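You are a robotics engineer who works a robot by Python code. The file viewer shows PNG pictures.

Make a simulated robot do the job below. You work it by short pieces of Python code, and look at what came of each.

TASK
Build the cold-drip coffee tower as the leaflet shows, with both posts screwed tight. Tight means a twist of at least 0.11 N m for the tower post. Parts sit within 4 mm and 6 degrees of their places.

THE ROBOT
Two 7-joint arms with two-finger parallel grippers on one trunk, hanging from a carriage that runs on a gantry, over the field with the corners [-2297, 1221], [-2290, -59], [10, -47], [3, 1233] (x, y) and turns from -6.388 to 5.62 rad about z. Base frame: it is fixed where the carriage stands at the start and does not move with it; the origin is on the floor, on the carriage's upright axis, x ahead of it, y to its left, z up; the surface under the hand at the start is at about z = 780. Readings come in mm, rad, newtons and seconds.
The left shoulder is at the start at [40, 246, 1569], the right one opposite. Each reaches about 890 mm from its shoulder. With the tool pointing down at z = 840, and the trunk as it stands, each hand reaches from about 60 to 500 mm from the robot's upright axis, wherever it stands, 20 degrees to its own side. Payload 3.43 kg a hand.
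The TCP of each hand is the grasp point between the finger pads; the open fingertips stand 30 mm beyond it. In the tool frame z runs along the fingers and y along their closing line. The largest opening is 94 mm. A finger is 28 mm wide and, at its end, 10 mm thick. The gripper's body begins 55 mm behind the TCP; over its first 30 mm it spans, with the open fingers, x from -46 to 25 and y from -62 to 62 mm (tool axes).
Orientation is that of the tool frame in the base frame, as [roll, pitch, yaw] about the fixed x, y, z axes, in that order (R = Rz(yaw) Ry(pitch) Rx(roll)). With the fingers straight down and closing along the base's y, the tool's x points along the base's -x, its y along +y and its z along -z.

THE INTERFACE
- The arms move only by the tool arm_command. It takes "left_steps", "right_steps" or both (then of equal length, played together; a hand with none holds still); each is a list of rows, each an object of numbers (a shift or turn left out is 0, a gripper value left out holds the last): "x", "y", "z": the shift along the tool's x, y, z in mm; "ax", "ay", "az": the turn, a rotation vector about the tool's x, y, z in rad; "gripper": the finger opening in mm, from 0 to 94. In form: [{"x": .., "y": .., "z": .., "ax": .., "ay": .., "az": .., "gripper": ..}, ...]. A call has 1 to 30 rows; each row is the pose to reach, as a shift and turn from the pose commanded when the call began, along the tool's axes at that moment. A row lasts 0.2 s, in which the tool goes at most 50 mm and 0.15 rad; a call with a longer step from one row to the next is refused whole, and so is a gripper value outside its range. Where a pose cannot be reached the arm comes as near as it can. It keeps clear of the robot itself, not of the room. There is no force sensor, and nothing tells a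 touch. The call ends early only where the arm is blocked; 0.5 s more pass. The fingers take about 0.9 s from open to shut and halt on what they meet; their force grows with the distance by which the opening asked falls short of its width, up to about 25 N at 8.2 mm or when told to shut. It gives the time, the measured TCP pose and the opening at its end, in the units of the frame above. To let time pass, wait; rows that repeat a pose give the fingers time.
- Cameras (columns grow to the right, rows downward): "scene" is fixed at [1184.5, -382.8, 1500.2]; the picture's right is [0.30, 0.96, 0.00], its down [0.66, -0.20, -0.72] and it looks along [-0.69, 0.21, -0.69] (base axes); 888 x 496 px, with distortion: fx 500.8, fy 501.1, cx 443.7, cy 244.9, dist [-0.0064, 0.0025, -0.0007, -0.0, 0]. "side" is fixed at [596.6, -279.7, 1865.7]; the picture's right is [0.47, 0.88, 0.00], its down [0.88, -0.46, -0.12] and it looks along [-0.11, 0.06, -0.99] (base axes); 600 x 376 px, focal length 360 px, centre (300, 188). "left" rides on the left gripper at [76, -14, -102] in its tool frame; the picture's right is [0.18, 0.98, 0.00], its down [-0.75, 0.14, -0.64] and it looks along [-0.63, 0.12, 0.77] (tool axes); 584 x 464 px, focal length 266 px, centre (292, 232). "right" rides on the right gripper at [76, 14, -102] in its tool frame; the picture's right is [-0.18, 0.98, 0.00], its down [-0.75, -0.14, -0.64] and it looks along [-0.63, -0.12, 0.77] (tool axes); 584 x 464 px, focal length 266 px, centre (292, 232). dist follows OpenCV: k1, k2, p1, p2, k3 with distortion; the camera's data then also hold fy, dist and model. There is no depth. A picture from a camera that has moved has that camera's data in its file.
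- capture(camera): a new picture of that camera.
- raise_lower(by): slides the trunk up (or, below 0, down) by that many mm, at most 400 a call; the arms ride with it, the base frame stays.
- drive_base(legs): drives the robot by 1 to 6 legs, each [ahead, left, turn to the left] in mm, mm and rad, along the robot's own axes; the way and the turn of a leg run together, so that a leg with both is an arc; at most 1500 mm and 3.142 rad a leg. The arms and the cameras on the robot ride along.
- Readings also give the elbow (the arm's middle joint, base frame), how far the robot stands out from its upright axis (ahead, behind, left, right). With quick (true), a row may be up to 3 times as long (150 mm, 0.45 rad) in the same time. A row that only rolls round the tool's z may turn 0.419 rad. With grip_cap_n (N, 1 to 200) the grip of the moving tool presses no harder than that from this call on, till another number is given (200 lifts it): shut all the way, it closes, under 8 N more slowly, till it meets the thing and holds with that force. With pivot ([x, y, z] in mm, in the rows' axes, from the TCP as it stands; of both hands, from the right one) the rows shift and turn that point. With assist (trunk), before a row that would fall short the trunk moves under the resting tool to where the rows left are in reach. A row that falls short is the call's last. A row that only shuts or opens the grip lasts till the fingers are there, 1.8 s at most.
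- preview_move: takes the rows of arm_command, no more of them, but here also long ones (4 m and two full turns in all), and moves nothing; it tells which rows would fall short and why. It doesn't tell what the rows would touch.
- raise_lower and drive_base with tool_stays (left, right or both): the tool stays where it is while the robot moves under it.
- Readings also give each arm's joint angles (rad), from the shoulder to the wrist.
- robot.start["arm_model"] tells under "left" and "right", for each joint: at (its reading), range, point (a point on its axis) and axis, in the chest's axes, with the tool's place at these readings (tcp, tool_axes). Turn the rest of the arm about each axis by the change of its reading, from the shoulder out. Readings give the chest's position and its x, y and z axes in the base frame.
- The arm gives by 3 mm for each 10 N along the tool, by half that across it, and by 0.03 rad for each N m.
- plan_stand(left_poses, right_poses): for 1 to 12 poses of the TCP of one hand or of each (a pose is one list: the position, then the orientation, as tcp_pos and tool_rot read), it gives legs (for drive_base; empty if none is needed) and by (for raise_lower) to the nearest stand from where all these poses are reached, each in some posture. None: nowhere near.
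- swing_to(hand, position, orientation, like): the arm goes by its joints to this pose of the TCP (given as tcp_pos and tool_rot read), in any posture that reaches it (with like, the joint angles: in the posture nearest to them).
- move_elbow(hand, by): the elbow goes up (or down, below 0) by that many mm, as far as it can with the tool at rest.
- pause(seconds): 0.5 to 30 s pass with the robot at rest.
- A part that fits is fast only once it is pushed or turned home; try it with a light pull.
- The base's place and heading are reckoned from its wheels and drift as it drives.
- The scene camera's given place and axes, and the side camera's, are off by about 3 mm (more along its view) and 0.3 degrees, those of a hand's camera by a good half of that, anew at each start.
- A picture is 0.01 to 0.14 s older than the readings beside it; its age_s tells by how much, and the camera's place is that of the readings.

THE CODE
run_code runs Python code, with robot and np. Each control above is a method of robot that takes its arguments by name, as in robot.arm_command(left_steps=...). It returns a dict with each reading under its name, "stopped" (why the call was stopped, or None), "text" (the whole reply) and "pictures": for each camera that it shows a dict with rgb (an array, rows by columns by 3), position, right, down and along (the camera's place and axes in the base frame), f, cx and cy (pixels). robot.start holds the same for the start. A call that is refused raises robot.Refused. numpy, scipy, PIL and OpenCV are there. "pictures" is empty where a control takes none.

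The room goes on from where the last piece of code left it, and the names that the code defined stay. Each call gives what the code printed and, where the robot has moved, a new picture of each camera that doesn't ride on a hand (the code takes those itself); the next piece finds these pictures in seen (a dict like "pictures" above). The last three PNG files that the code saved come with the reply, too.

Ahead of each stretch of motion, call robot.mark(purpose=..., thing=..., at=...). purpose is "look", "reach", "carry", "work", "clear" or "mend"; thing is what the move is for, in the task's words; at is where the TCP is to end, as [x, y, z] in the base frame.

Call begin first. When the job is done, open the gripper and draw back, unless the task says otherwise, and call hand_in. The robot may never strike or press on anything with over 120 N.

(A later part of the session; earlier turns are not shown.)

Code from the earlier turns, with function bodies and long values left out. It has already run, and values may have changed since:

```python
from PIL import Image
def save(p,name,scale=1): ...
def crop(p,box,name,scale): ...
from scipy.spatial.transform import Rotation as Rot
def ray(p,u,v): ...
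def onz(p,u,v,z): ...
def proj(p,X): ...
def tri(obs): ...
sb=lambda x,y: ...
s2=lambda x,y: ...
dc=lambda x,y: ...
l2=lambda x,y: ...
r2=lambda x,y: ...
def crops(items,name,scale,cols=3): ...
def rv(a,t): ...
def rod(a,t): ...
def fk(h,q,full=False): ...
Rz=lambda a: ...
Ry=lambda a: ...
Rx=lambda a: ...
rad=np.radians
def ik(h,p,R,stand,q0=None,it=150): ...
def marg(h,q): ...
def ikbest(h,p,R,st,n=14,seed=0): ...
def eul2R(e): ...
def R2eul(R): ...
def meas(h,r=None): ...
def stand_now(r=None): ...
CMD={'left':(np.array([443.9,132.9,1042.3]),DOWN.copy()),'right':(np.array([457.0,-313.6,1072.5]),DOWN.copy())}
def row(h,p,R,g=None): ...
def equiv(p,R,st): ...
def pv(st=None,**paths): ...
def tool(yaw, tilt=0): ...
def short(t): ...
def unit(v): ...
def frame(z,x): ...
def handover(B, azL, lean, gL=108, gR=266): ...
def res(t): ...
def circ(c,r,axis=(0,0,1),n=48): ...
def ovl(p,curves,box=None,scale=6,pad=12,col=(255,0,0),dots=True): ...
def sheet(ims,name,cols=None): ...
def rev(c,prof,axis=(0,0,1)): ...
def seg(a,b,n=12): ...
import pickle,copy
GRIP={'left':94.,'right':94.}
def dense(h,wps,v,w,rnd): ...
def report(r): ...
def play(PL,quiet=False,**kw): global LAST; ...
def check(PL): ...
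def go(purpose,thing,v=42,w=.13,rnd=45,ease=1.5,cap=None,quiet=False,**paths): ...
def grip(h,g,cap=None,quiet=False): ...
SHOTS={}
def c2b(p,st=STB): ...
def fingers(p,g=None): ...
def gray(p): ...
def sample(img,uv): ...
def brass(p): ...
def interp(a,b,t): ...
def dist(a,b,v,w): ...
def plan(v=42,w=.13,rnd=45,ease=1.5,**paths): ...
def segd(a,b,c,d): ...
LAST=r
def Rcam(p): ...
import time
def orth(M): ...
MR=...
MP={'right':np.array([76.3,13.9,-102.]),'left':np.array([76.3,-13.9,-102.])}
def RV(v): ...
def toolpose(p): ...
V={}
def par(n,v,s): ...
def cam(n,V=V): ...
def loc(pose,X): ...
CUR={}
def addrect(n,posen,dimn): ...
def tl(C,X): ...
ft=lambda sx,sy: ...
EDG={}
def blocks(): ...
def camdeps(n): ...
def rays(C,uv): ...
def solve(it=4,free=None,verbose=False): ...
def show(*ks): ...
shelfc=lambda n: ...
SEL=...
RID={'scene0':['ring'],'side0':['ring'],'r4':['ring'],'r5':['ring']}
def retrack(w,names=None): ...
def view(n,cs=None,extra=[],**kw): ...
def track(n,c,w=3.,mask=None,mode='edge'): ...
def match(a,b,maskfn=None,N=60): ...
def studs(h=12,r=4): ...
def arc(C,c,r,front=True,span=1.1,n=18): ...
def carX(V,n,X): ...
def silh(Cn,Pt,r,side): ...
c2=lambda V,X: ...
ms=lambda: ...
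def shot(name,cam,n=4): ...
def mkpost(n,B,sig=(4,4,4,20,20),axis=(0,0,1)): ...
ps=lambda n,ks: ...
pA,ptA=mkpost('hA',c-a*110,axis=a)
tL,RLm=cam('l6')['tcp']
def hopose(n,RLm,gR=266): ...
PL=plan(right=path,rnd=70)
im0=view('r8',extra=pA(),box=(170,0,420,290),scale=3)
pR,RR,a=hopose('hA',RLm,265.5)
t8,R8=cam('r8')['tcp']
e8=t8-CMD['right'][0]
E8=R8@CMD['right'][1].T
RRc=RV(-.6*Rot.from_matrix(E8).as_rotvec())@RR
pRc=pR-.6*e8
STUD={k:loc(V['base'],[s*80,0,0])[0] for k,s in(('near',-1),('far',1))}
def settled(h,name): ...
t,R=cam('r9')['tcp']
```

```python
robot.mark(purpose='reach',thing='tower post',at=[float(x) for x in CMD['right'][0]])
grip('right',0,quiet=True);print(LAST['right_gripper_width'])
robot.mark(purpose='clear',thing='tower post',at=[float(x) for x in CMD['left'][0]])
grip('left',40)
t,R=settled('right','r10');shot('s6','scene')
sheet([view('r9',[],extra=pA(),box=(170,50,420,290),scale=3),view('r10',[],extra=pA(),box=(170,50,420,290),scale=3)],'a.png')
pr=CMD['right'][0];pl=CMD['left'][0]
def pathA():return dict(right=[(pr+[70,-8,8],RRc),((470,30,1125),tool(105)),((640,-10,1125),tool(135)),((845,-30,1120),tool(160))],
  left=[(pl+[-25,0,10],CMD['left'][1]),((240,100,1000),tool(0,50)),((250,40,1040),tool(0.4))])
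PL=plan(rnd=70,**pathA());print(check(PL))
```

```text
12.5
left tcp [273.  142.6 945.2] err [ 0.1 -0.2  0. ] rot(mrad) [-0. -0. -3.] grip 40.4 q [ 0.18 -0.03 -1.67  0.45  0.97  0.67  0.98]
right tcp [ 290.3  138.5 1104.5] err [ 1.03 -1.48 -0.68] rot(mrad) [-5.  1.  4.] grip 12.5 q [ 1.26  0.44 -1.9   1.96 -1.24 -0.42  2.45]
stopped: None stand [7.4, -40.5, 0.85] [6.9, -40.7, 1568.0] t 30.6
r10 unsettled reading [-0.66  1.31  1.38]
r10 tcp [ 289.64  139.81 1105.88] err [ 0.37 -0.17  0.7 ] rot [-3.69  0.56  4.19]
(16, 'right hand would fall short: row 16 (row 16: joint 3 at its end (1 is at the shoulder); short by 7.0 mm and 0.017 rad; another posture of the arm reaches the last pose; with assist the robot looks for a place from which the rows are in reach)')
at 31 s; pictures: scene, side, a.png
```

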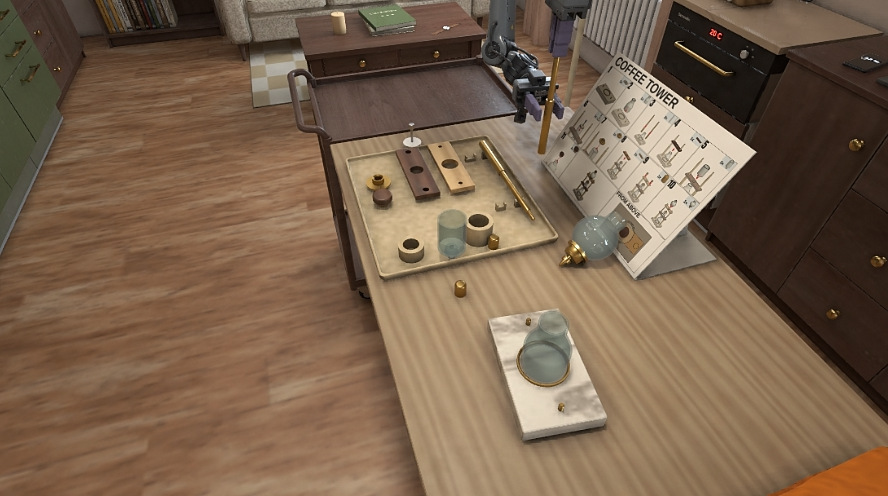

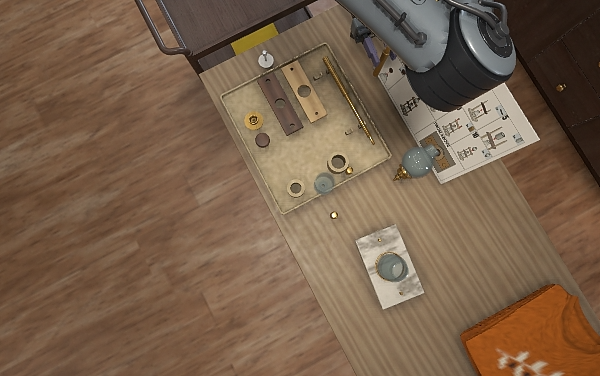

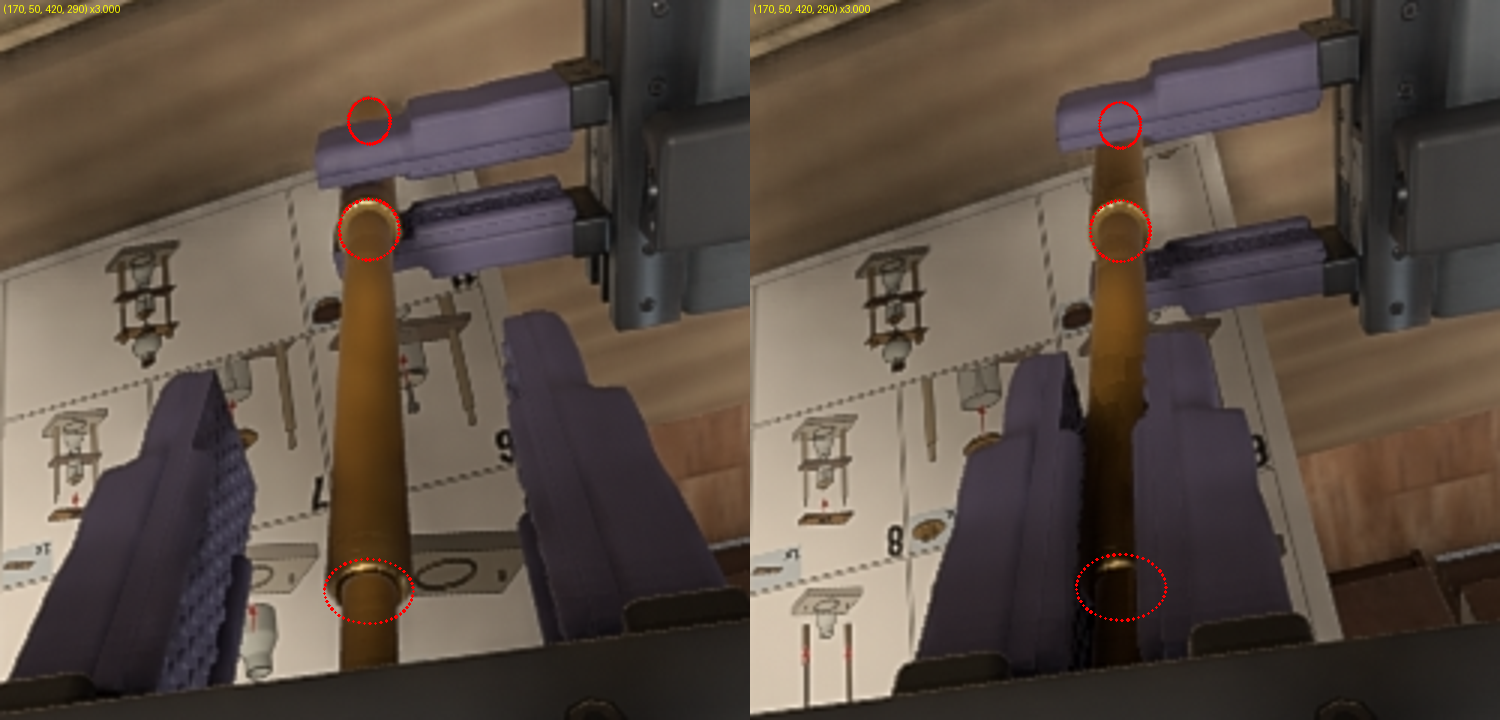

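```python
up=np.array([0,0,148.]);F=STUD['far']+[0,0,266]
def tail(y0):return [((845,-30,1120),tool(y0)),(np.array([845,-30,1120])+up,tool(y0)),(F+up+[0,0,25],tool(160)),(F+up+[0,0,8],tool(160)),(F+up+[0,0,4],tool(10)),(F+up,tool(-145))]
for nm,mid,y0 in [('y84',[((470,30,1125),tool(84)),((640,-10,1125),tool(84))],84),('y50',[((470,30,1125),tool(60)),((640,-10,1125),tool(50))],84),('y20',[((470,30,1125),tool(40)),((640,-10,1125),tool(20))],84),
   ('y84b',[((470,30,1105),tool(84)),((640,-10,1105),tool(84))],150),('left',[((470,90,1135),tool(84)),((700,60,1125),tool(84))],120),('right',[((400,-20,1135),tool(70)),((640,-60,1135),tool(60))],120)]:
    print(nm,res(pv(None,right=[(pr+[70,-8,8],RRc)]+mid+tail(y0))))
```

```text
y84 r row 4, 6, 7, 8, 9 s at the shoulder) 7.0/0.0
y50 r row 4, 6, 7, 8, 9 s at the shoulder) 7.0/0.017
y20 r row 4, 6, 7, 8, 9 s at the shoulder) 8.0/0.035
y84b r row 4, 6, 7, 8, 9 s at the shoulder) 8.0/0.035
left r row 4, 6, 7, 8, 9 s at the shoulder) 9.0/0.035
right r row 4, 6, 7, 8, 9 s at the shoulder) 8.0/0.035
at 31 s; pictures: scene, side
```

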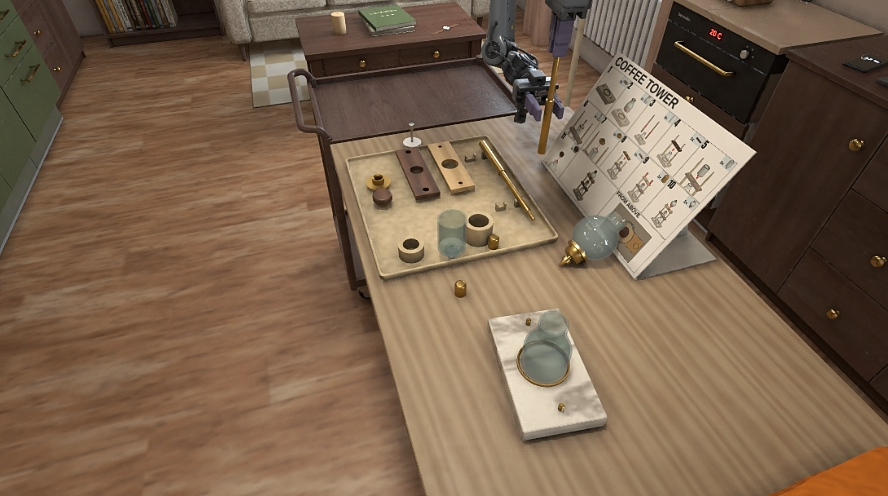

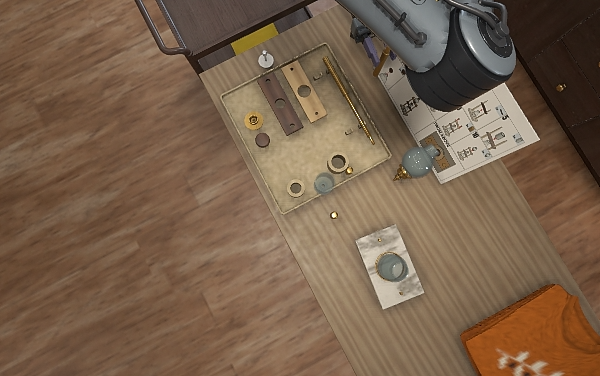

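```python
STN=(6.85,-40.65,1568,0.8521)
def selfmotion(h,p,R,q,st=STN,n=260,step=.03):
    x,y,z,th=st;Rc_=Rz(th);pc_=Rc_.T@(np.array(p,float)-[x,y,z]);Rt=Rc_.T@R;q=np.array(q,float);out=[];prev=None
    for k in range(n):
        for _ in range(30 if k==0 else 3):
            pp,RR_,pts,axs=fk(h,q,True);J=np.vstack([np.cross(axs,pp-pts).T/300,axs.T]);e=np.r_[(pc_-pp)/300,Rot.from_matrix(Rt@RR_.T).as_rotvec()]
            q=q+np.linalg.pinv(J,1e-4)@(e*min(1,.2/(np.linalg.norm(e)+1e-9)))
        nv=np.linalg.svd(J)[2][-1]
        if prev is None:
            if fk(h,q+nv*.01,True)[2][3][2]>pts[3][2]:nv=-nv
        elif nv@prev<0:nv=-nv
        prev=nv;out.append((pts[3][2]+z,q.copy()));q=q+step*nv
    return out
for p,Rr in [((740,20,1075),tool(100)),((780,20,1075),tool(100)),((800,15,1075),tool(100)),((700,0,1085),Ry(-rad(12))@tool(100))]:
    q=np.array(LAST['right_joint angles'])
    for u in np.linspace(0,1,12):q=ik('right',pr+(np.array(p)-pr)*u,interp((pr,RRc,0),(pr,Rr,0),u)[1],STN,q)[0]
    o=selfmotion('right',p,Rr,q);zs=np.array([a for a,_ in o]);k=zs.argmin();Q=np.array([b for _,b in o[:k+1]])
    print(p,'start',zs[0].round(),Q[0],'\n  end',zs[k].round(),Q[-1],'\n  min',Q.min(0),'max',Q.max(0))
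    print('  ',res(pv(None,right=[(pr+[70,-8,8],RRc),((470,30,1115),tool(90)),((640,10,1100),tool(95)),(p,Rr)])))
```

```text
(740, 20, 1075) start 1496.0 [ 1.35  0.8  -2.09  0.9  -0.92  0.27  0.91] 
  end 1289.0 [ 0.46  0.24  0.44  1.08 -0.01 -1.59 -1.38] 
  min [ 0.46  0.24 -2.09  0.64 -1.32 -1.59 -1.38] max [ 1.35  0.81  0.5   1.08 -0.01  0.27  0.91]
   ok
(780, 20, 1075) start 1469.0 [ 1.28  0.63 -2.18  0.51 -0.92  0.5   0.81] 
  end 1323.0 [ 0.79  0.38 -2.78 -0.47 -0.01  1.33  1.72] 
  min [ 0.79  0.32 -2.78 -0.47 -1.06  0.45  0.57] max [ 1.28  0.63 -1.99  0.51 -0.01  1.33  1.72]
   ok
(800, 15, 1075) start 1438.0 [ 1.21  0.5  -2.41  0.24 -0.79  0.79  0.91] 
  end 1346.0 [ 0.88  0.43 -2.81 -0.31  0.01  1.26  1.72] 
  min [ 0.88  0.38 -2.81 -0.31 -0.79  0.79  0.9 ] max [ 1.21  0.5  -2.41  0.24  0.01  1.26  1.72]
   ok
(700, 0, 1085) start 1520.0 [ 1.41  1.02 -2.08  1.39 -0.85 -0.18  1.07] 
  end 1248.0 [ 0.19  0.17  0.38  1.48  0.09 -1.53 -1.39] 
  min [ 0.19  0.17 -2.08  1.25 -1.35 -1.53 -1.39] max [ 1.41  1.07  0.48  1.48  0.09 -0.18  1.07]
   ok
at 31 s; pictures: scene, side
```

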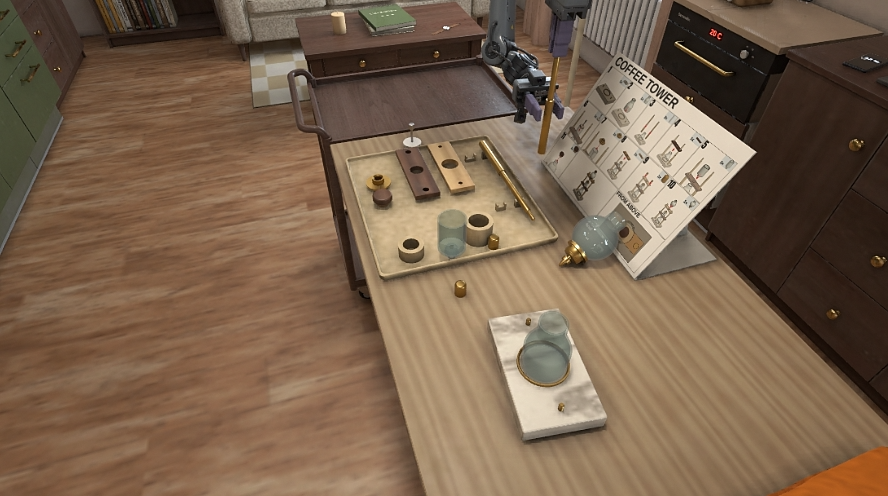

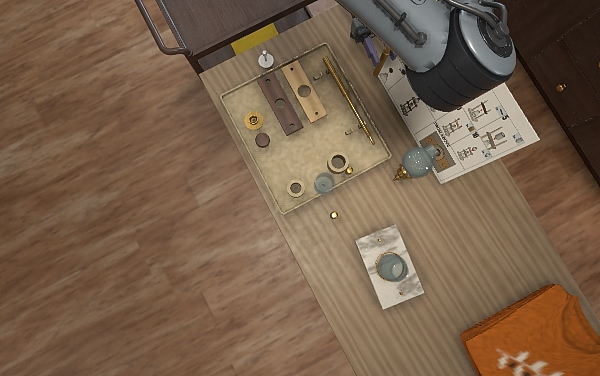

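```python
Rmid=Ry(-rad(12))@tool(105)
go('carry','tower post',rnd=70,right=[(pr+[75,-10,8],RRc),((470,30,1115),tool(90)),((600,12,1102),Ry(-rad(6))@tool(98)),((700,5,1088),Rmid)],
  left=[(pl+[-25,0,10],CMD['left'][1]),((235,100,995),tool(0,50)),((245,41,1040),tool(0.4))])
print(LAST['right_elbow'])
o=selfmotion('right',CMD['right'][0],Rmid,LAST['right_joint angles']);zs=np.array([a for a,_ in o]);k=zs.argmin();Q=np.array([b for _,b in o[:k+1]]);print(zs[0],zs[k],Q.min(0),Q.max(0))
shot('r11','right');shot('l8','left');sheet([Image.fromarray(SHOTS[n]['rgb']) for n in('l8','r11')],'a.png')
```

```text
left tcp [ 245.4   40.6 1040.3] err [ 0.4 -0.4  0.3] rot(mrad) [ 1. -3. -4.] grip 40.4 q [ 0.01 -0.12 -0.93  1.54 -0.82 -1.66  0.9 ]
right tcp [ 700.7    3.1 1089.3] err [ 0.7 -1.9  1.3] rot(mrad) [-1. -2. -0.] grip 12.5 q [ 1.4   1.02 -2.05  1.39 -0.87 -0.18  0.98]
stopped: None stand [7.4, -40.5, 0.85] [6.8, -40.6, 1567.7] t 33.9
[552.4, -206.5, 1521.2]
1519.13222366199 1248.6123477453593 [ 0.19  0.18 -2.05  1.25 -1.37 -1.54 -1.44] [ 1.4   1.06  0.47  1.48  0.07 -0.18  0.98]
r11 unsettled reading [1.84 1.14 0.02]
l8 unsettled reading [-1.88  0.41  0.3 ]
at 34 s; pictures: scene, side, a.png
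```

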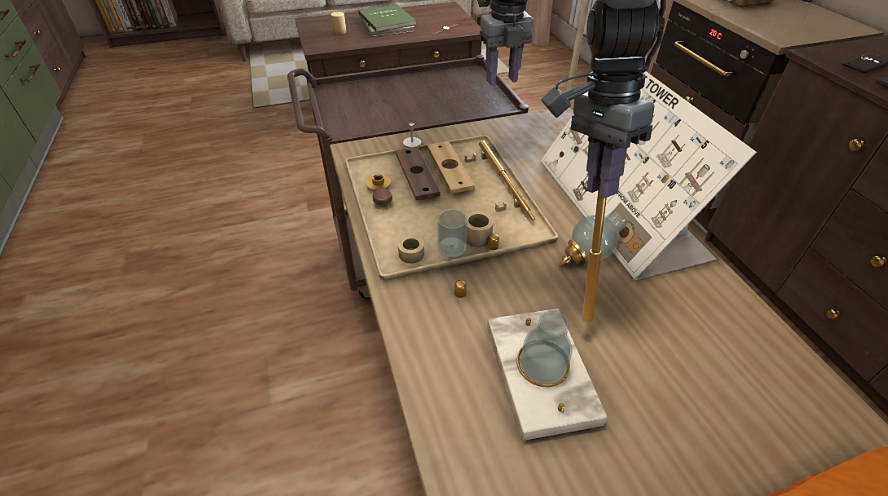

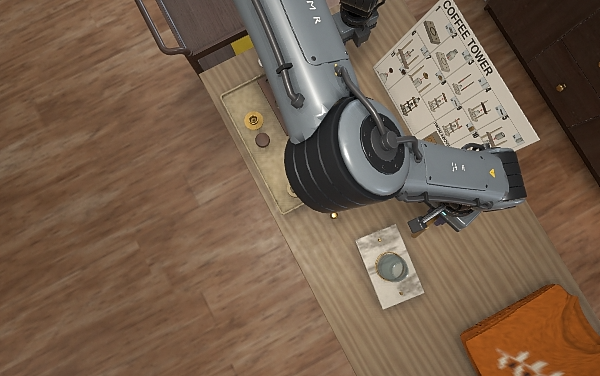

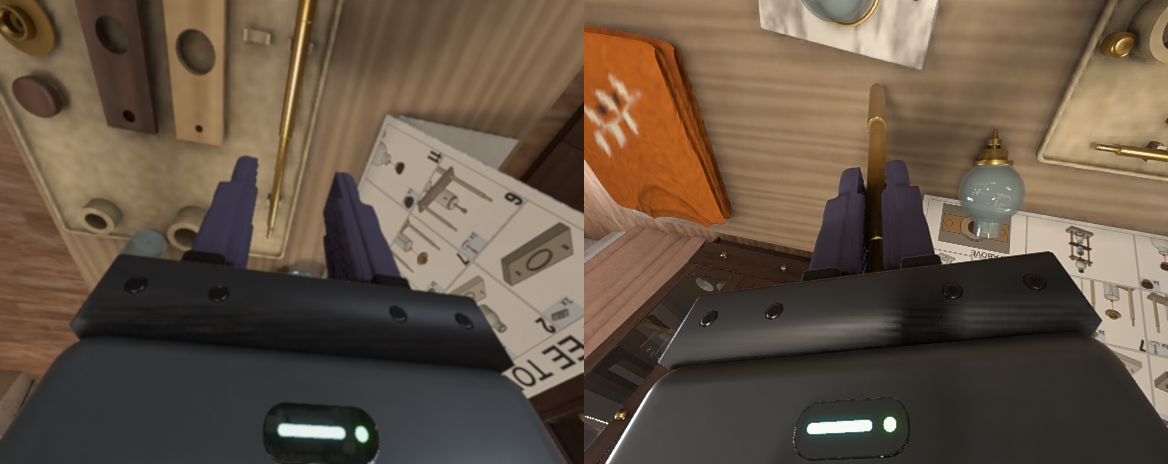

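```python
for n in('r11','l8','l7'):SHOTS[n].pop('tp',None)
def shot(name,cam,n=4):
    last=None;hc=cam if cam in CMD else 'right'
    for _ in range(8):
        p=robot.capture(camera=hc)['pictures'][hc]
        if last is not None and np.linalg.norm(p['position']-last)<.11:break
        last=p['position']
    rs=[robot.capture(camera=cam)['pictures'][cam] for _ in range(n)];p=rs[-1];p['cam']=cam
    p['rgb']=np.mean([x['rgb'] for x in rs],0).round().astype(np.uint8)
    if cam in CMD:
        p['tcp']=meas(cam);p['cmd']=copy.deepcopy(CMD[cam]);p['q']=LAST[cam+'_joint angles'];p['g']=LAST[cam+'_gripper_width']
        R2=orth(Rcam(p))@MR[cam].T;t2=p['position']-R2@MP[cam]
        if np.linalg.norm(t2-p['tcp'][0])>2.6 or np.linalg.norm(Rot.from_matrix(R2@p['tcp'][1].T).as_rotvec())>.0055:
            p['tp']=(t2,R2);print(name,'unsettled reading',t2-p['tcp'][0])
    p['stand']=stand_now();SHOTS[name]=p;return p
shot('s7','scene');shot('d7','side')
robot.mark(purpose='carry',thing='tower post',at=[700,5,1088])
LAST=robot.move_elbow(hand='right',by=-270);report(LAST);print(LAST['right_elbow'],LAST['text'][-200:])
settled('right','r12');shot('s8','scene')
```

```text
left tcp [ 245.5   40.3 1040.3] err [ 0.5 -0.7  0.3] rot(mrad) [ 1. -5. -2.] grip 40.4 q [ 0.01 -0.12 -0.93  1.54 -0.81 -1.66  0.9 ]
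right tcp [ 700.4    2.7 1089. ] err [ 0.4 -2.3  1. ] rot(mrad) [-1. -1.  2.] grip 12.5 q [ 0.31  0.54  0.17  1.25 -1.36 -1.22  0.08]
stopped: None stand [7.4, -40.5, 0.85] [6.9, -40.7, 1567.7] t 37.3
[430.7, -199.7, 1302.3] robot x, y, heading: [7.4, -40.5, 0.85]
stands out: [535.0, 94.0, 310.0, 588.0]
chest position: [6.9, -40.7, 1567.7]
chest axes: [[0.6585, 0.7526, -0.0001], [-0.7526, 0.6585, 0.0], [0.0, 0.0001, 1.0]]
r12 tcp [ 701.26    3.25 1089.01] err [ 1.26 -1.75  1.01] rot [-0.16 -1.49  0.71]
at 37 s; pictures: scene, side
```

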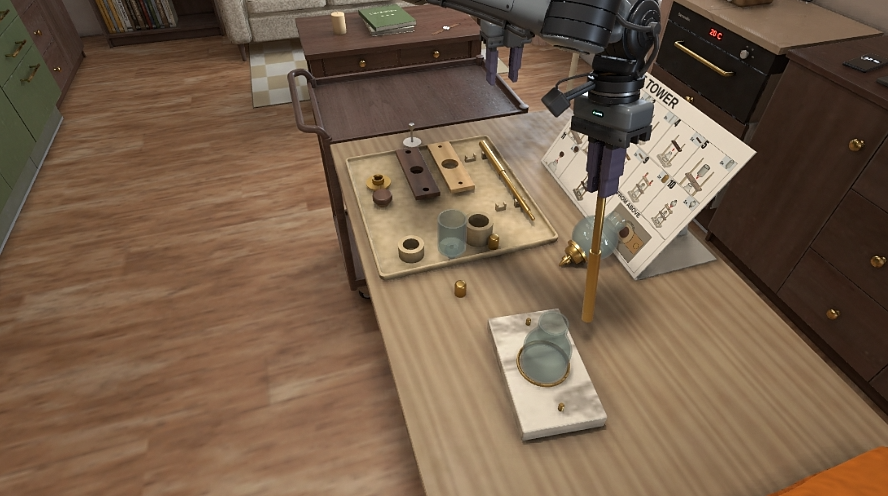

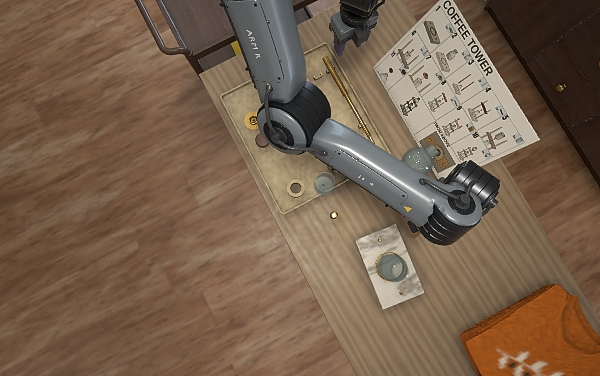

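```python
for P0,y0 in [((845,-30,1120),160),((845,-30,1120),120),((835,-35,1110),160)]:
    P0=np.array(P0,float)
    print(P0,y0,res(pv(None,right=[(P0,tool(y0)),(P0+up,tool(y0)),(F+up+[0,0,25],tool(160)),(F+up+[0,0,8],tool(160)),(F+up+[0,0,4],tool(10)),(F+up,tool(-145))])))
```

```text
[ 845.  -30. 1120.] 160 ok
[ 845.  -30. 1120.] 120 ok
[ 835.  -35. 1110.] 160 ok
at 37 s; pictures: scene, side
```

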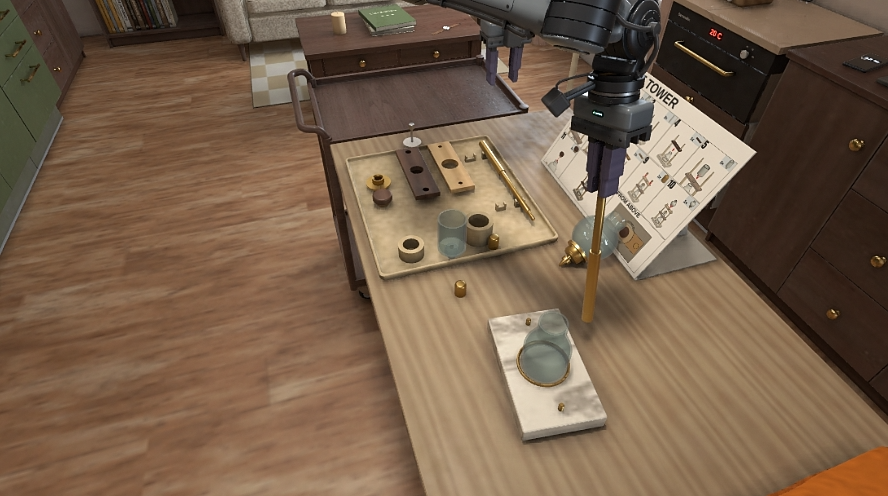

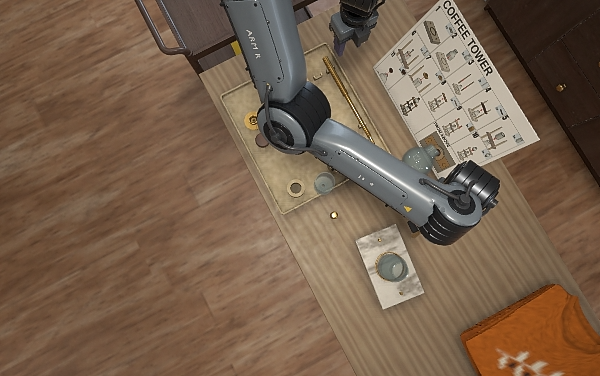

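```python
go('carry','tower post',right=[((838,-32,1115),tool(160))])
settled('right','r13');shot('s9','scene');shot('d9','side')
robot.mark(purpose='carry',thing='tower post',at=[838,-32,1115])
z0=LAST['chest position'][2]
LAST=robot.raise_lower(by=-148,tool_stays='right');print(LAST['text'][-250:])
CMD['left']=(CMD['left'][0]+[0,0,LAST['chest position'][2]-z0],CMD['left'][1]);report(LAST)
settled('right','r14');shot('s10','scene');shot('d10','side');settled('left','l9')
sheet([Image.fromarray(SHOTS[n]['rgb']) for n in('l9','r14')],'a.png')
```

```text
left tcp [ 245.2   40.6 1040.2] err [ 0.2 -0.4  0.2] rot(mrad) [ 1. -5. -2.] grip 40.4 q [ 0.01 -0.12 -0.93  1.54 -0.81 -1.66  0.9 ]
right tcp [ 839.2  -31.7 1114.9] err [ 1.2  0.3 -0.1] rot(mrad) [ 3. -3.  5.] grip 12.5 q [ 1.03  0.65  0.06  0.1  -0.68 -1.15 -1.91]
stopped: None stand [7.4, -40.5, 0.85] [6.8, -40.6, 1568.0] t 39.7
r13 tcp [ 839.12  -31.86 1114.72] err [ 1.12  0.14 -0.28] rot [ 2.86 -2.43  4.05]
6.3]
trunk travel left (down, up): [-574.0, 207.0]
robot x, y, heading: [7.4, -40.5, 0.85]
stands out: [606.0, 94.0, 310.0, 726.0]
chest position: [7.4, -39.1, 1420.7]
chest axes: [[0.6585, 0.7526, 0.0], [-0.7526, 0.6585, 0.0001], [0.0001, 0.0, 1.0]]
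left tcp [245.6  40.4 892.5] err [ 0.6 -0.6 -0.2] rot(mrad) [ 1. -5. -2.] grip 40.4 q [ 0.01 -0.12 -0.93  1.53 -0.84 -1.66  0.92]
right tcp [ 838.9  -33.5 1116.9] err [ 0.9 -1.5  1.9] rot(mrad) [ 3. -3.  5.] grip 12.5 q [ 1.26  0.75 -0.09  0.18 -1.37 -1.27 -1.29]
stopped: None stand [7.4, -40.5, 0.85] [7.4, -39.1, 1420.7] t 42.6
r14 tcp [ 839.11  -34.08 1116.86] err [ 1.11 -2.08  1.86] rot [ 3.06 -2.88  3.3 ]
l9 tcp [245.37  41.01 892.71] err [0.37 0.01 0.01] rot [ 0.94 -3.9  -2.81]
at 43 s; pictures: scene, side, a.png
```

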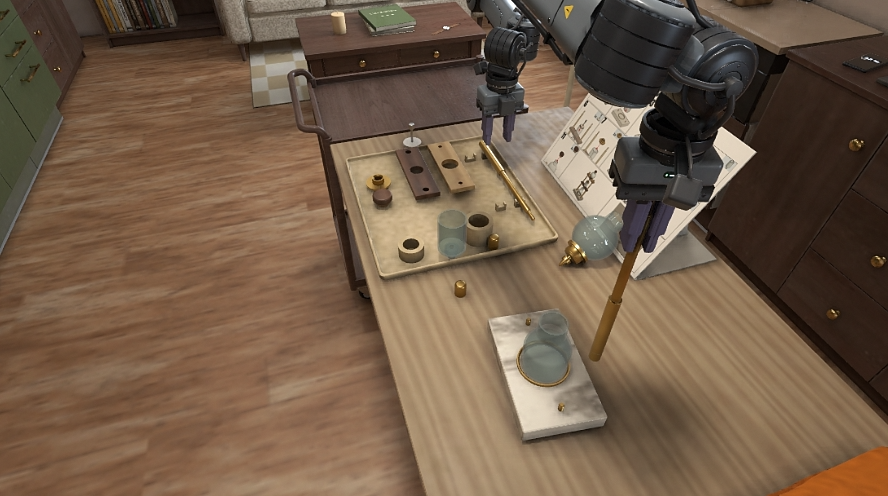

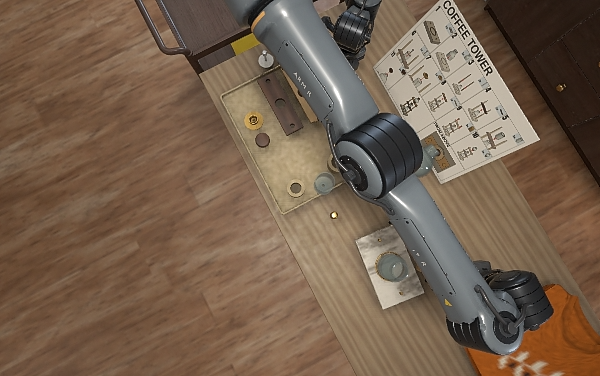

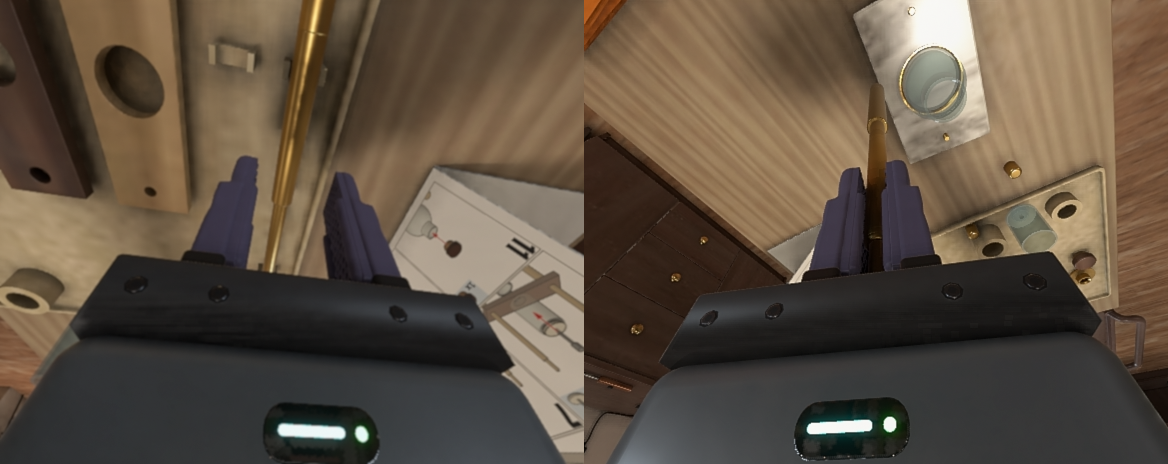

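```python
def mkheld(n,pairs,init=(-2.5,0,266,-1.1,0)):
    par(n,init,[3,1.5,1.5,1.5,.4])
    for sh,rs in pairs:
        camdeps(rs)
        def pt(V,s,rs=rs):
            t,R=cam(rs,V)['tcp'];g=V[n];B=g[:3];a=unit(np.r_[g[3:5],0]-B);return (B+np.outer(s,a))@R.T+t
        dep=[n,'postd','n'+rs]
        for s in(-1,1):
            for k,(ss,ri) in {'a':(np.linspace(6,100 if sh==rs else 126,12),3),'b':(np.linspace(160 if sh==rs else 142,225,10),4)}.items():
                CUR[f'{n}{sh}{k}{s}']=(lambda V,C,ss=ss,ri=ri,s=s,pt=pt:silh(C,pt(V,ss),V['postd'][ri],s),dep)
        def endarc(V,C,s,r,pt=pt):
            P_=pt(V,[s,s+1]);a=P_[1]-P_[0];d=C['position']-P_[0];u=unit(d-a*(d@a));w=np.cross(a,u);th=np.linspace(-1.1,1.1,9)
            return P_[0]+r*(np.outer(np.cos(th),u)+np.outer(np.sin(th),w))
        CUR[f'{n}{sh}bot']=(lambda V,C,f=endarc:f(V,C,0,V['postd'][3]),dep)
        SEL[sh]=[c for c in SEL.get(sh,[]) if not c.startswith(n)]+[f'{n}{sh}{k}{s}' for k in'ab' for s in(-1,1)]+[f'{n}{sh}bot']
mkheld('gA',[('r11','r11'),('r12','r12'),('r13','r13'),('r14','r14'),('s7','r11'),('s8','r12'),('s9','r13'),('s10','r14')])
for n in('r13','r14'):SEL[n]+=['basee0','basee3','basee2','rsi','rso'];RID[n]=['ring']
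for n in('r11','r12'):SEL[n]+=['basee2','basee3']
SEL['l8']=['darkc','dark2','lightc','light2','rsi','rso'];SEL['l9']=['dark2','lightc','light2']
NEW=['r11','r12','r13','r14','s7','s8','s9','s10','l8','l9']
t0=time.time()
for w in(2.5,1.5,1.2):retrack(w,NEW);solve(2,verbose=w<1.3)
print(time.time()-t0);show('gA','postd','base','T','mright','scene','tray','dark','light')
sheet([view('r14',extra=studs(),box=(260,0,420,180),scale=5),view('s10',SEL['s10']+['ring'],extra=studs(),scale=900)],'a.png')
```

```text
{'s4:hAb-1': (17, 0.49), 'r8:hAa1': (6, 0.41), 'r11:gAr11b1': (10, 0.63), 'r12:gAr12b1': (10, 0.45), 'r13:gAr13b1': (7, 0.71), 'r14:gAr14b1': (7, 0.52), 'r13:ring': (29, 0.86), 'r14:ring': (29, 0.65), 'r1:pt3': (8, 0.43)}
22.35159134864807
gA [ -1.17  -0.01 265.35  -1.62   0.02] +- [0.24 0.18 0.53 0.31 0.16]
postd [133.   285.   311.56   8.8    6.28   3.53] +- [3.   3.   0.54 0.03 0.03 0.14]
base [ 804.55  -95.76  808.65 -115.07] +- [0.25 0.21 0.44 1.1 ]
T [-0.26  0.25 -0.34] +- [0.34 0.47 0.79]
mright [-0.4   0.43 -0.52 -0.53 -4.36 -0.4 ] +- [0.35 0.2  0.41 0.88 0.73 0.71]
scene [ 0.94  0.6   0.34  0.71  1.69 -3.75] +- [0.93 1.16 0.97 1.09 0.87 0.87]
tray [786.2] +- [0.45]
dark [ 225.09 -150.63  805.64    4.36] +- [0.4  0.37 0.51 1.91]
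light [224.66 -67.77 805.61   5.07] +- [0.38 0.32 0.51 1.54]
at 43 s; pictures: a.png
```

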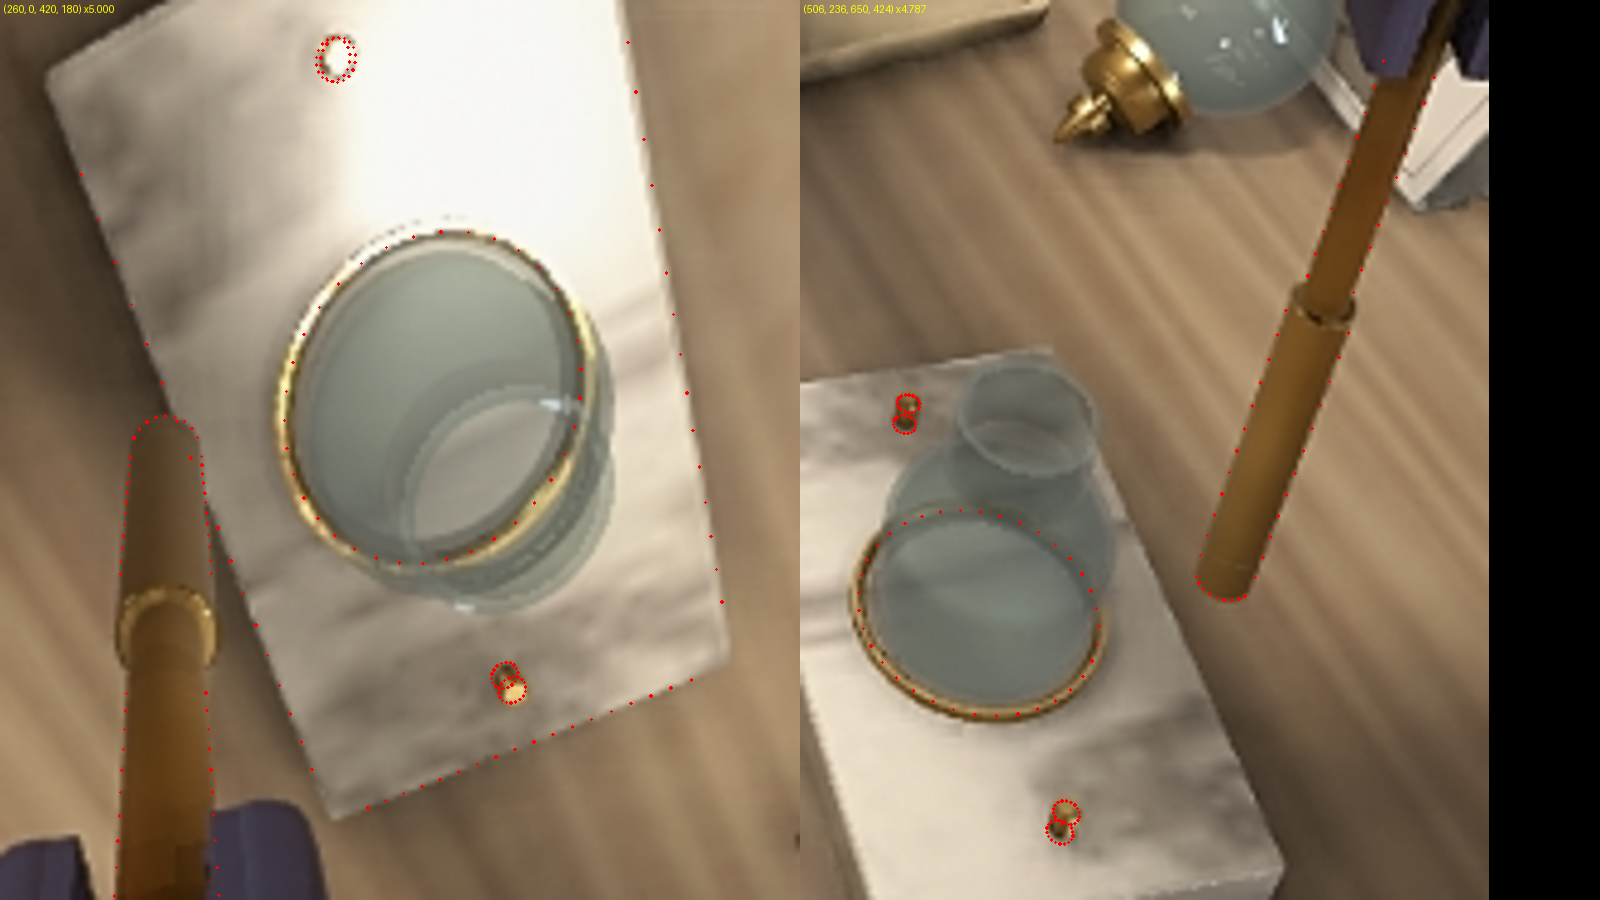

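```python
for n in('r13','r14'):RID.pop(n);EDG.pop((n,'ring'),None)
solve(2);show('base','gA')
def stud(k):return loc(V['base'],[{'near':-80,'far':80}[k],0,0])[0]
def postpose(g,B,yaw):
    G=V[g];a=unit(G[:3]-np.r_[G[3:5],0]);Q=RV(np.cross(a,[0,0,1.]))  # puts the post, not the tool, upright
    R=tool(yaw)@Q;return np.array(B,float)-R@G[:3],R
CMD['right']=copy.deepcopy(cam('r14')['tcp'])
Bf=stud('far');p1,R1=postpose('gA',Bf+[0,0,18],160)
print(res(pv(None,right=[(p1+[0,8,18],R1),(p1,R1)]+[postpose('gA',Bf+[0,0,5],y) for y in(160,60,-40,-145)])))
go('carry','tower post',v=30,rnd=20,right=[(p1+[0,8,18],R1),(p1,R1)])
settled('right','r15');shot('s11','scene')
def foot(g,n):t,R=cam(n)['tcp'];return t+R@V[g][:3]
print('foot-stud',foot('gA','r15')-Bf)
sheet([ovl(cam('r15'),studs()+[circ(foot('gA','r15'),8.8,n=24)],box=(262,50,332,130),scale=10),ovl(cam('s11'),studs()+[circ(foot('gA','r15'),8.8,n=24)],box=(540,370,590,425),scale=14)],'a.png')
```

```text
base [ 804.63  -95.74  808.73 -115.04] +- [0.26 0.21 0.44 1.1 ]
gA [ -1.22  -0.03 265.28  -1.63   0.01] +- [0.24 0.18 0.54 0.31 0.16]
r row 5, 6 s at the shoulder) 3.0/1.763
left tcp [245.7  40.4 892.5] err [ 0.7 -0.6 -0.2] rot(mrad) [ 1. -5. -2.] grip 40.4 q [ 0.01 -0.13 -0.92  1.54 -0.84 -1.67  0.91]
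right tcp [ 885.7 -105.2 1088.8] err [ 0.07  0.28 -3.2 ] rot(mrad) [-6.  4. -8.] grip 12.5 q [ 1.12  0.79  0.24  0.22 -0.73 -1.46 -2.02]
stopped: None stand [7.4, -40.5, 0.85] [6.7, -39.1, 1419.4] t 44.0
r15 tcp [ 885.93 -104.72 1089.74] err [ 0.3   0.76 -2.26] rot [-5.42  2.75 -6.21]
foot-stud [-0.43 -0.67 15.75]
at 44 s; pictures: scene, side, a.png
```

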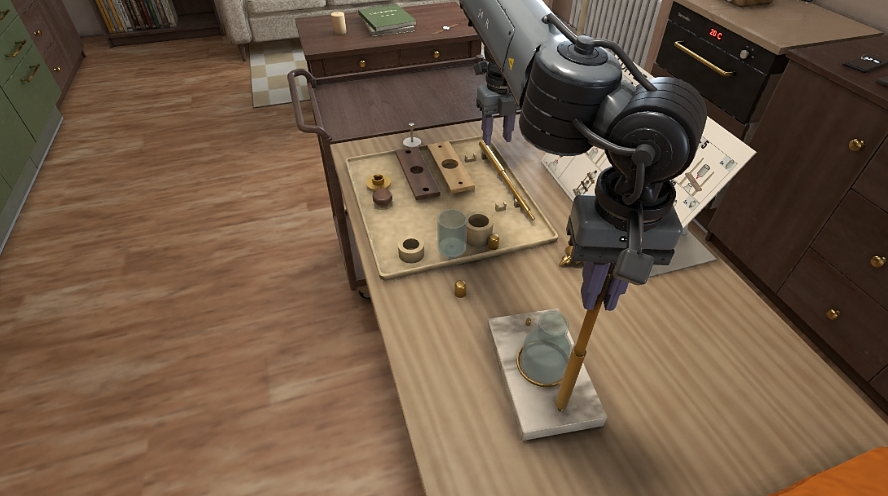

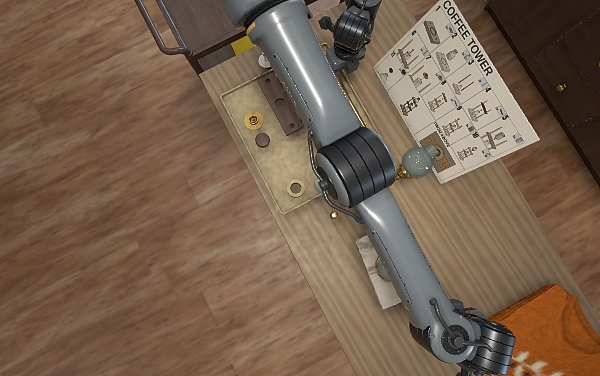

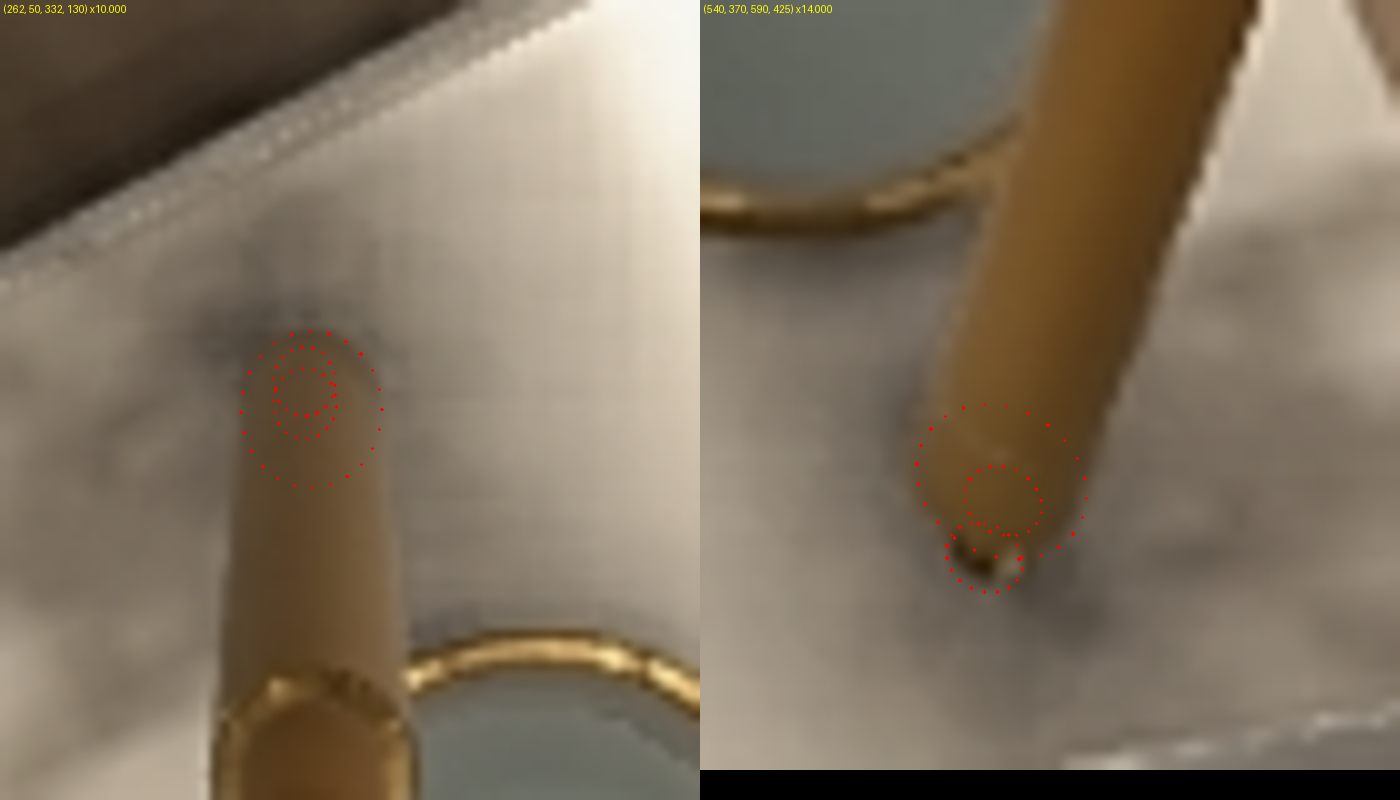

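```python
for ys in [np.linspace(160,-145,16),np.linspace(160,-80,13)]:
    print(pv(None,right=[postpose('gA',Bf+[0,0,5],y) for y in ys]))
print(LAST['right_elbow'])
o=selfmotion('right',CMD['right'][0],CMD['right'][1],LAST['right_joint angles'],st=(6.8,-39.3,1419.4,.8521),n=60)
for z,q in o[::5]:print(round(z),q)
```

```text
right hand would fall short: row 10, 11, 12, 13, 14, 15, 16 (row 10: joint 7 at its end (1 is at the shoulder); short by 1.0 mm and 2.077 rad; another posture of the arm reaches the last pose; with assist the robot looks for a place from which the rows are in reach)
right hand would fall short: row 11, 12, 13 (row 11: joint 7 at its end (1 is at the shoulder); short by 2.0 mm and 1.798 rad; another posture of the arm reaches the last pose; with assist the robot looks for a place from which the rows are in reach)
[554.7, -165.3, 1346.2]
1346 [ 1.12  0.79  0.25  0.22 -0.74 -1.46 -2.02]
1331 [ 1.07  0.77  0.33  0.31 -0.71 -1.51 -2.05]
1316 [ 1.01  0.74  0.39  0.39 -0.66 -1.56 -2.11]
1304 [ 0.97  0.72  0.44  0.46 -0.58 -1.6  -2.18]
1294 [ 0.94  0.69  0.47  0.52 -0.49 -1.63 -2.27]
1286 [ 0.92  0.67  0.48  0.57 -0.39 -1.65 -2.36]
1281 [ 0.9   0.66  0.48  0.6  -0.28 -1.67 -2.45]
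1277 [ 0.9   0.64  0.47  0.62 -0.17 -1.67 -2.55]
1275 [ 0.89  0.64  0.45  0.63 -0.06 -1.68 -2.65]
1275 [ 0.9   0.63  0.43  0.63  0.06 -1.68 -2.74]
1277 [ 0.91  0.62  0.41  0.62  0.17 -1.67 -2.84]
1281 [ 0.92  0.62  0.39  0.6   0.28 -1.67 -2.93]
at 44 s; pictures: scene, side
```

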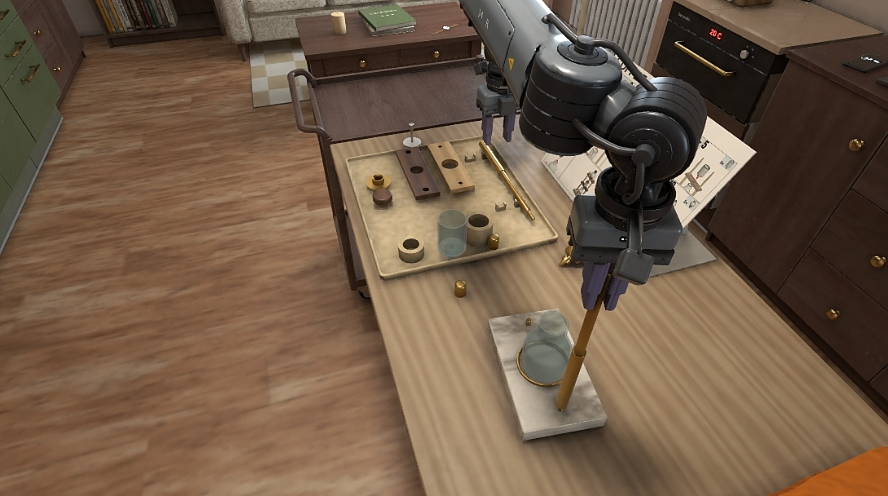

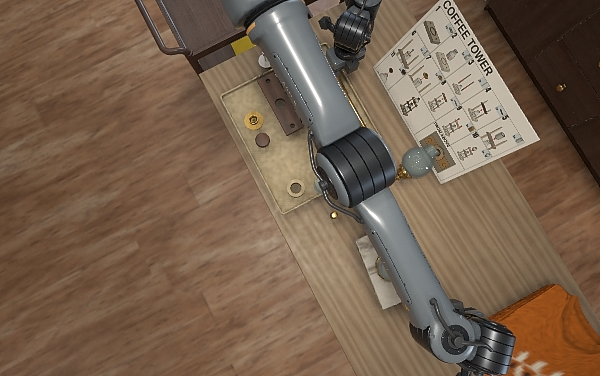

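```python
def rows_of(h,L_):
    out=[];prev=np.zeros(3)
    for x in L_:
        o=row(h,*x);a=np.array([o['ax'],o['ay'],o['az']]);n=np.linalg.norm(a)
        if n>1e-6:
            b=a*(1-2*np.pi/n)
            if np.linalg.norm(b-prev)<np.linalg.norm(a-prev):a=b
        o['ax'],o['ay'],o['az']=[float(np.round(v,9)) for v in a];prev=a;out.append(o)
    return out
def play(PL,quiet=False,**kw):
    global LAST
    n=len(next(iter(PL.values())));chunks=int(np.ceil(n/30));sz=int(np.ceil(n/chunks))
    for c in range(chunks):
        st={h+'_steps':rows_of(h,P_[c*sz:(c+1)*sz]) for h,P_ in PL.items()}
        r=robot.arm_command(**st,**kw);LAST=r
        for h,P_ in PL.items():
            x=P_[min((c+1)*sz,n)-1];CMD[h]=(x[0].copy(),x[1].copy());GRIP[h]=x[2]
        if r['stopped'] or 'short' in r['text']:
            print('!!',r['text']);report(r,PL);raise RuntimeError('stopped')
    if not quiet:report(r,PL)
    return r
def report(r,hs=('left','right')):
    for h in hs:
        p,R=meas(h,r);e=Rot.from_matrix(R@CMD[h][1].T).as_rotvec()
        print(h,'tcp',p,'err',p-CMD[h][0],'rot',(e*1000).round(0),'grip',r[h+'_gripper_width'],'q',np.array(r[h+'_joint angles']),'chest',r['chest position'][2],'t',r['clock'])
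def check(PL):
    n=len(next(iter(PL.values())));idx=sorted(set(np.linspace(0,n-1,min(n,30)).round().astype(int)))
    return n,robot.preview_move(**{h+'_steps':rows_of(h,[P_[i][:2] for i in idx]) for h,P_ in PL.items()})['text']
def pv(st=None,**paths):
    try:return robot.preview_move(**{h+'_steps':rows_of(h,[(equiv(w[0],w[1],st) if st else w[:2]) for w in path]) for h,path in paths.items()})['text']
    except robot.Refused as e:return 'REFUSED '+str(e)
def nudge(h,d,n=3,hold=1,quiet=False):
    p,R=CMD[h];u=list(np.linspace(0,1,n+1)[1:])+[1]*hold
    return play({h:[(p+np.array(d,float)*x,R,GRIP[h]) for x in u]},quiet)
print(pv(None,right=[postpose('gA',Bf+[0,0,5],y) for y in np.linspace(160,-145,16)]))
robot.mark(purpose='carry',thing='tower post',at=[float(x) for x in CMD['right'][0]+[0,0,-9]])
nudge('right',[.4,.7,-8.7],n=4)
settled('right','r16');shot('s12','scene');print('foot-stud',foot('gA','r16')-Bf)
sheet([ovl(cam('r16'),studs()+[circ(foot('gA','r16'),8.8,n=24)],box=(262,50,332,130),scale=8),ovl(cam('s12'),studs()+[circ(foot('gA','r16'),8.8,n=24)],box=(540,380,590,425),scale=14)],'a.png')
```

```text
every row is in reach
right tcp [ 885.  -104.2 1081.9] err [-1.03  0.58 -1.4 ] rot [-4.  1. -4.] grip 12.5 q [ 1.06  0.77  0.3   0.28 -0.68 -1.48 -2.07] chest 1421.3 t 45.0
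r16 tcp [ 885.59 -104.23 1082.  ] err [-0.44  0.54 -1.3 ] rot [-5.09  1.21 -5.32]
foot-stud [-0.36 -0.1   8.  ]
at 45 s; pictures: scene, side, a.png
```

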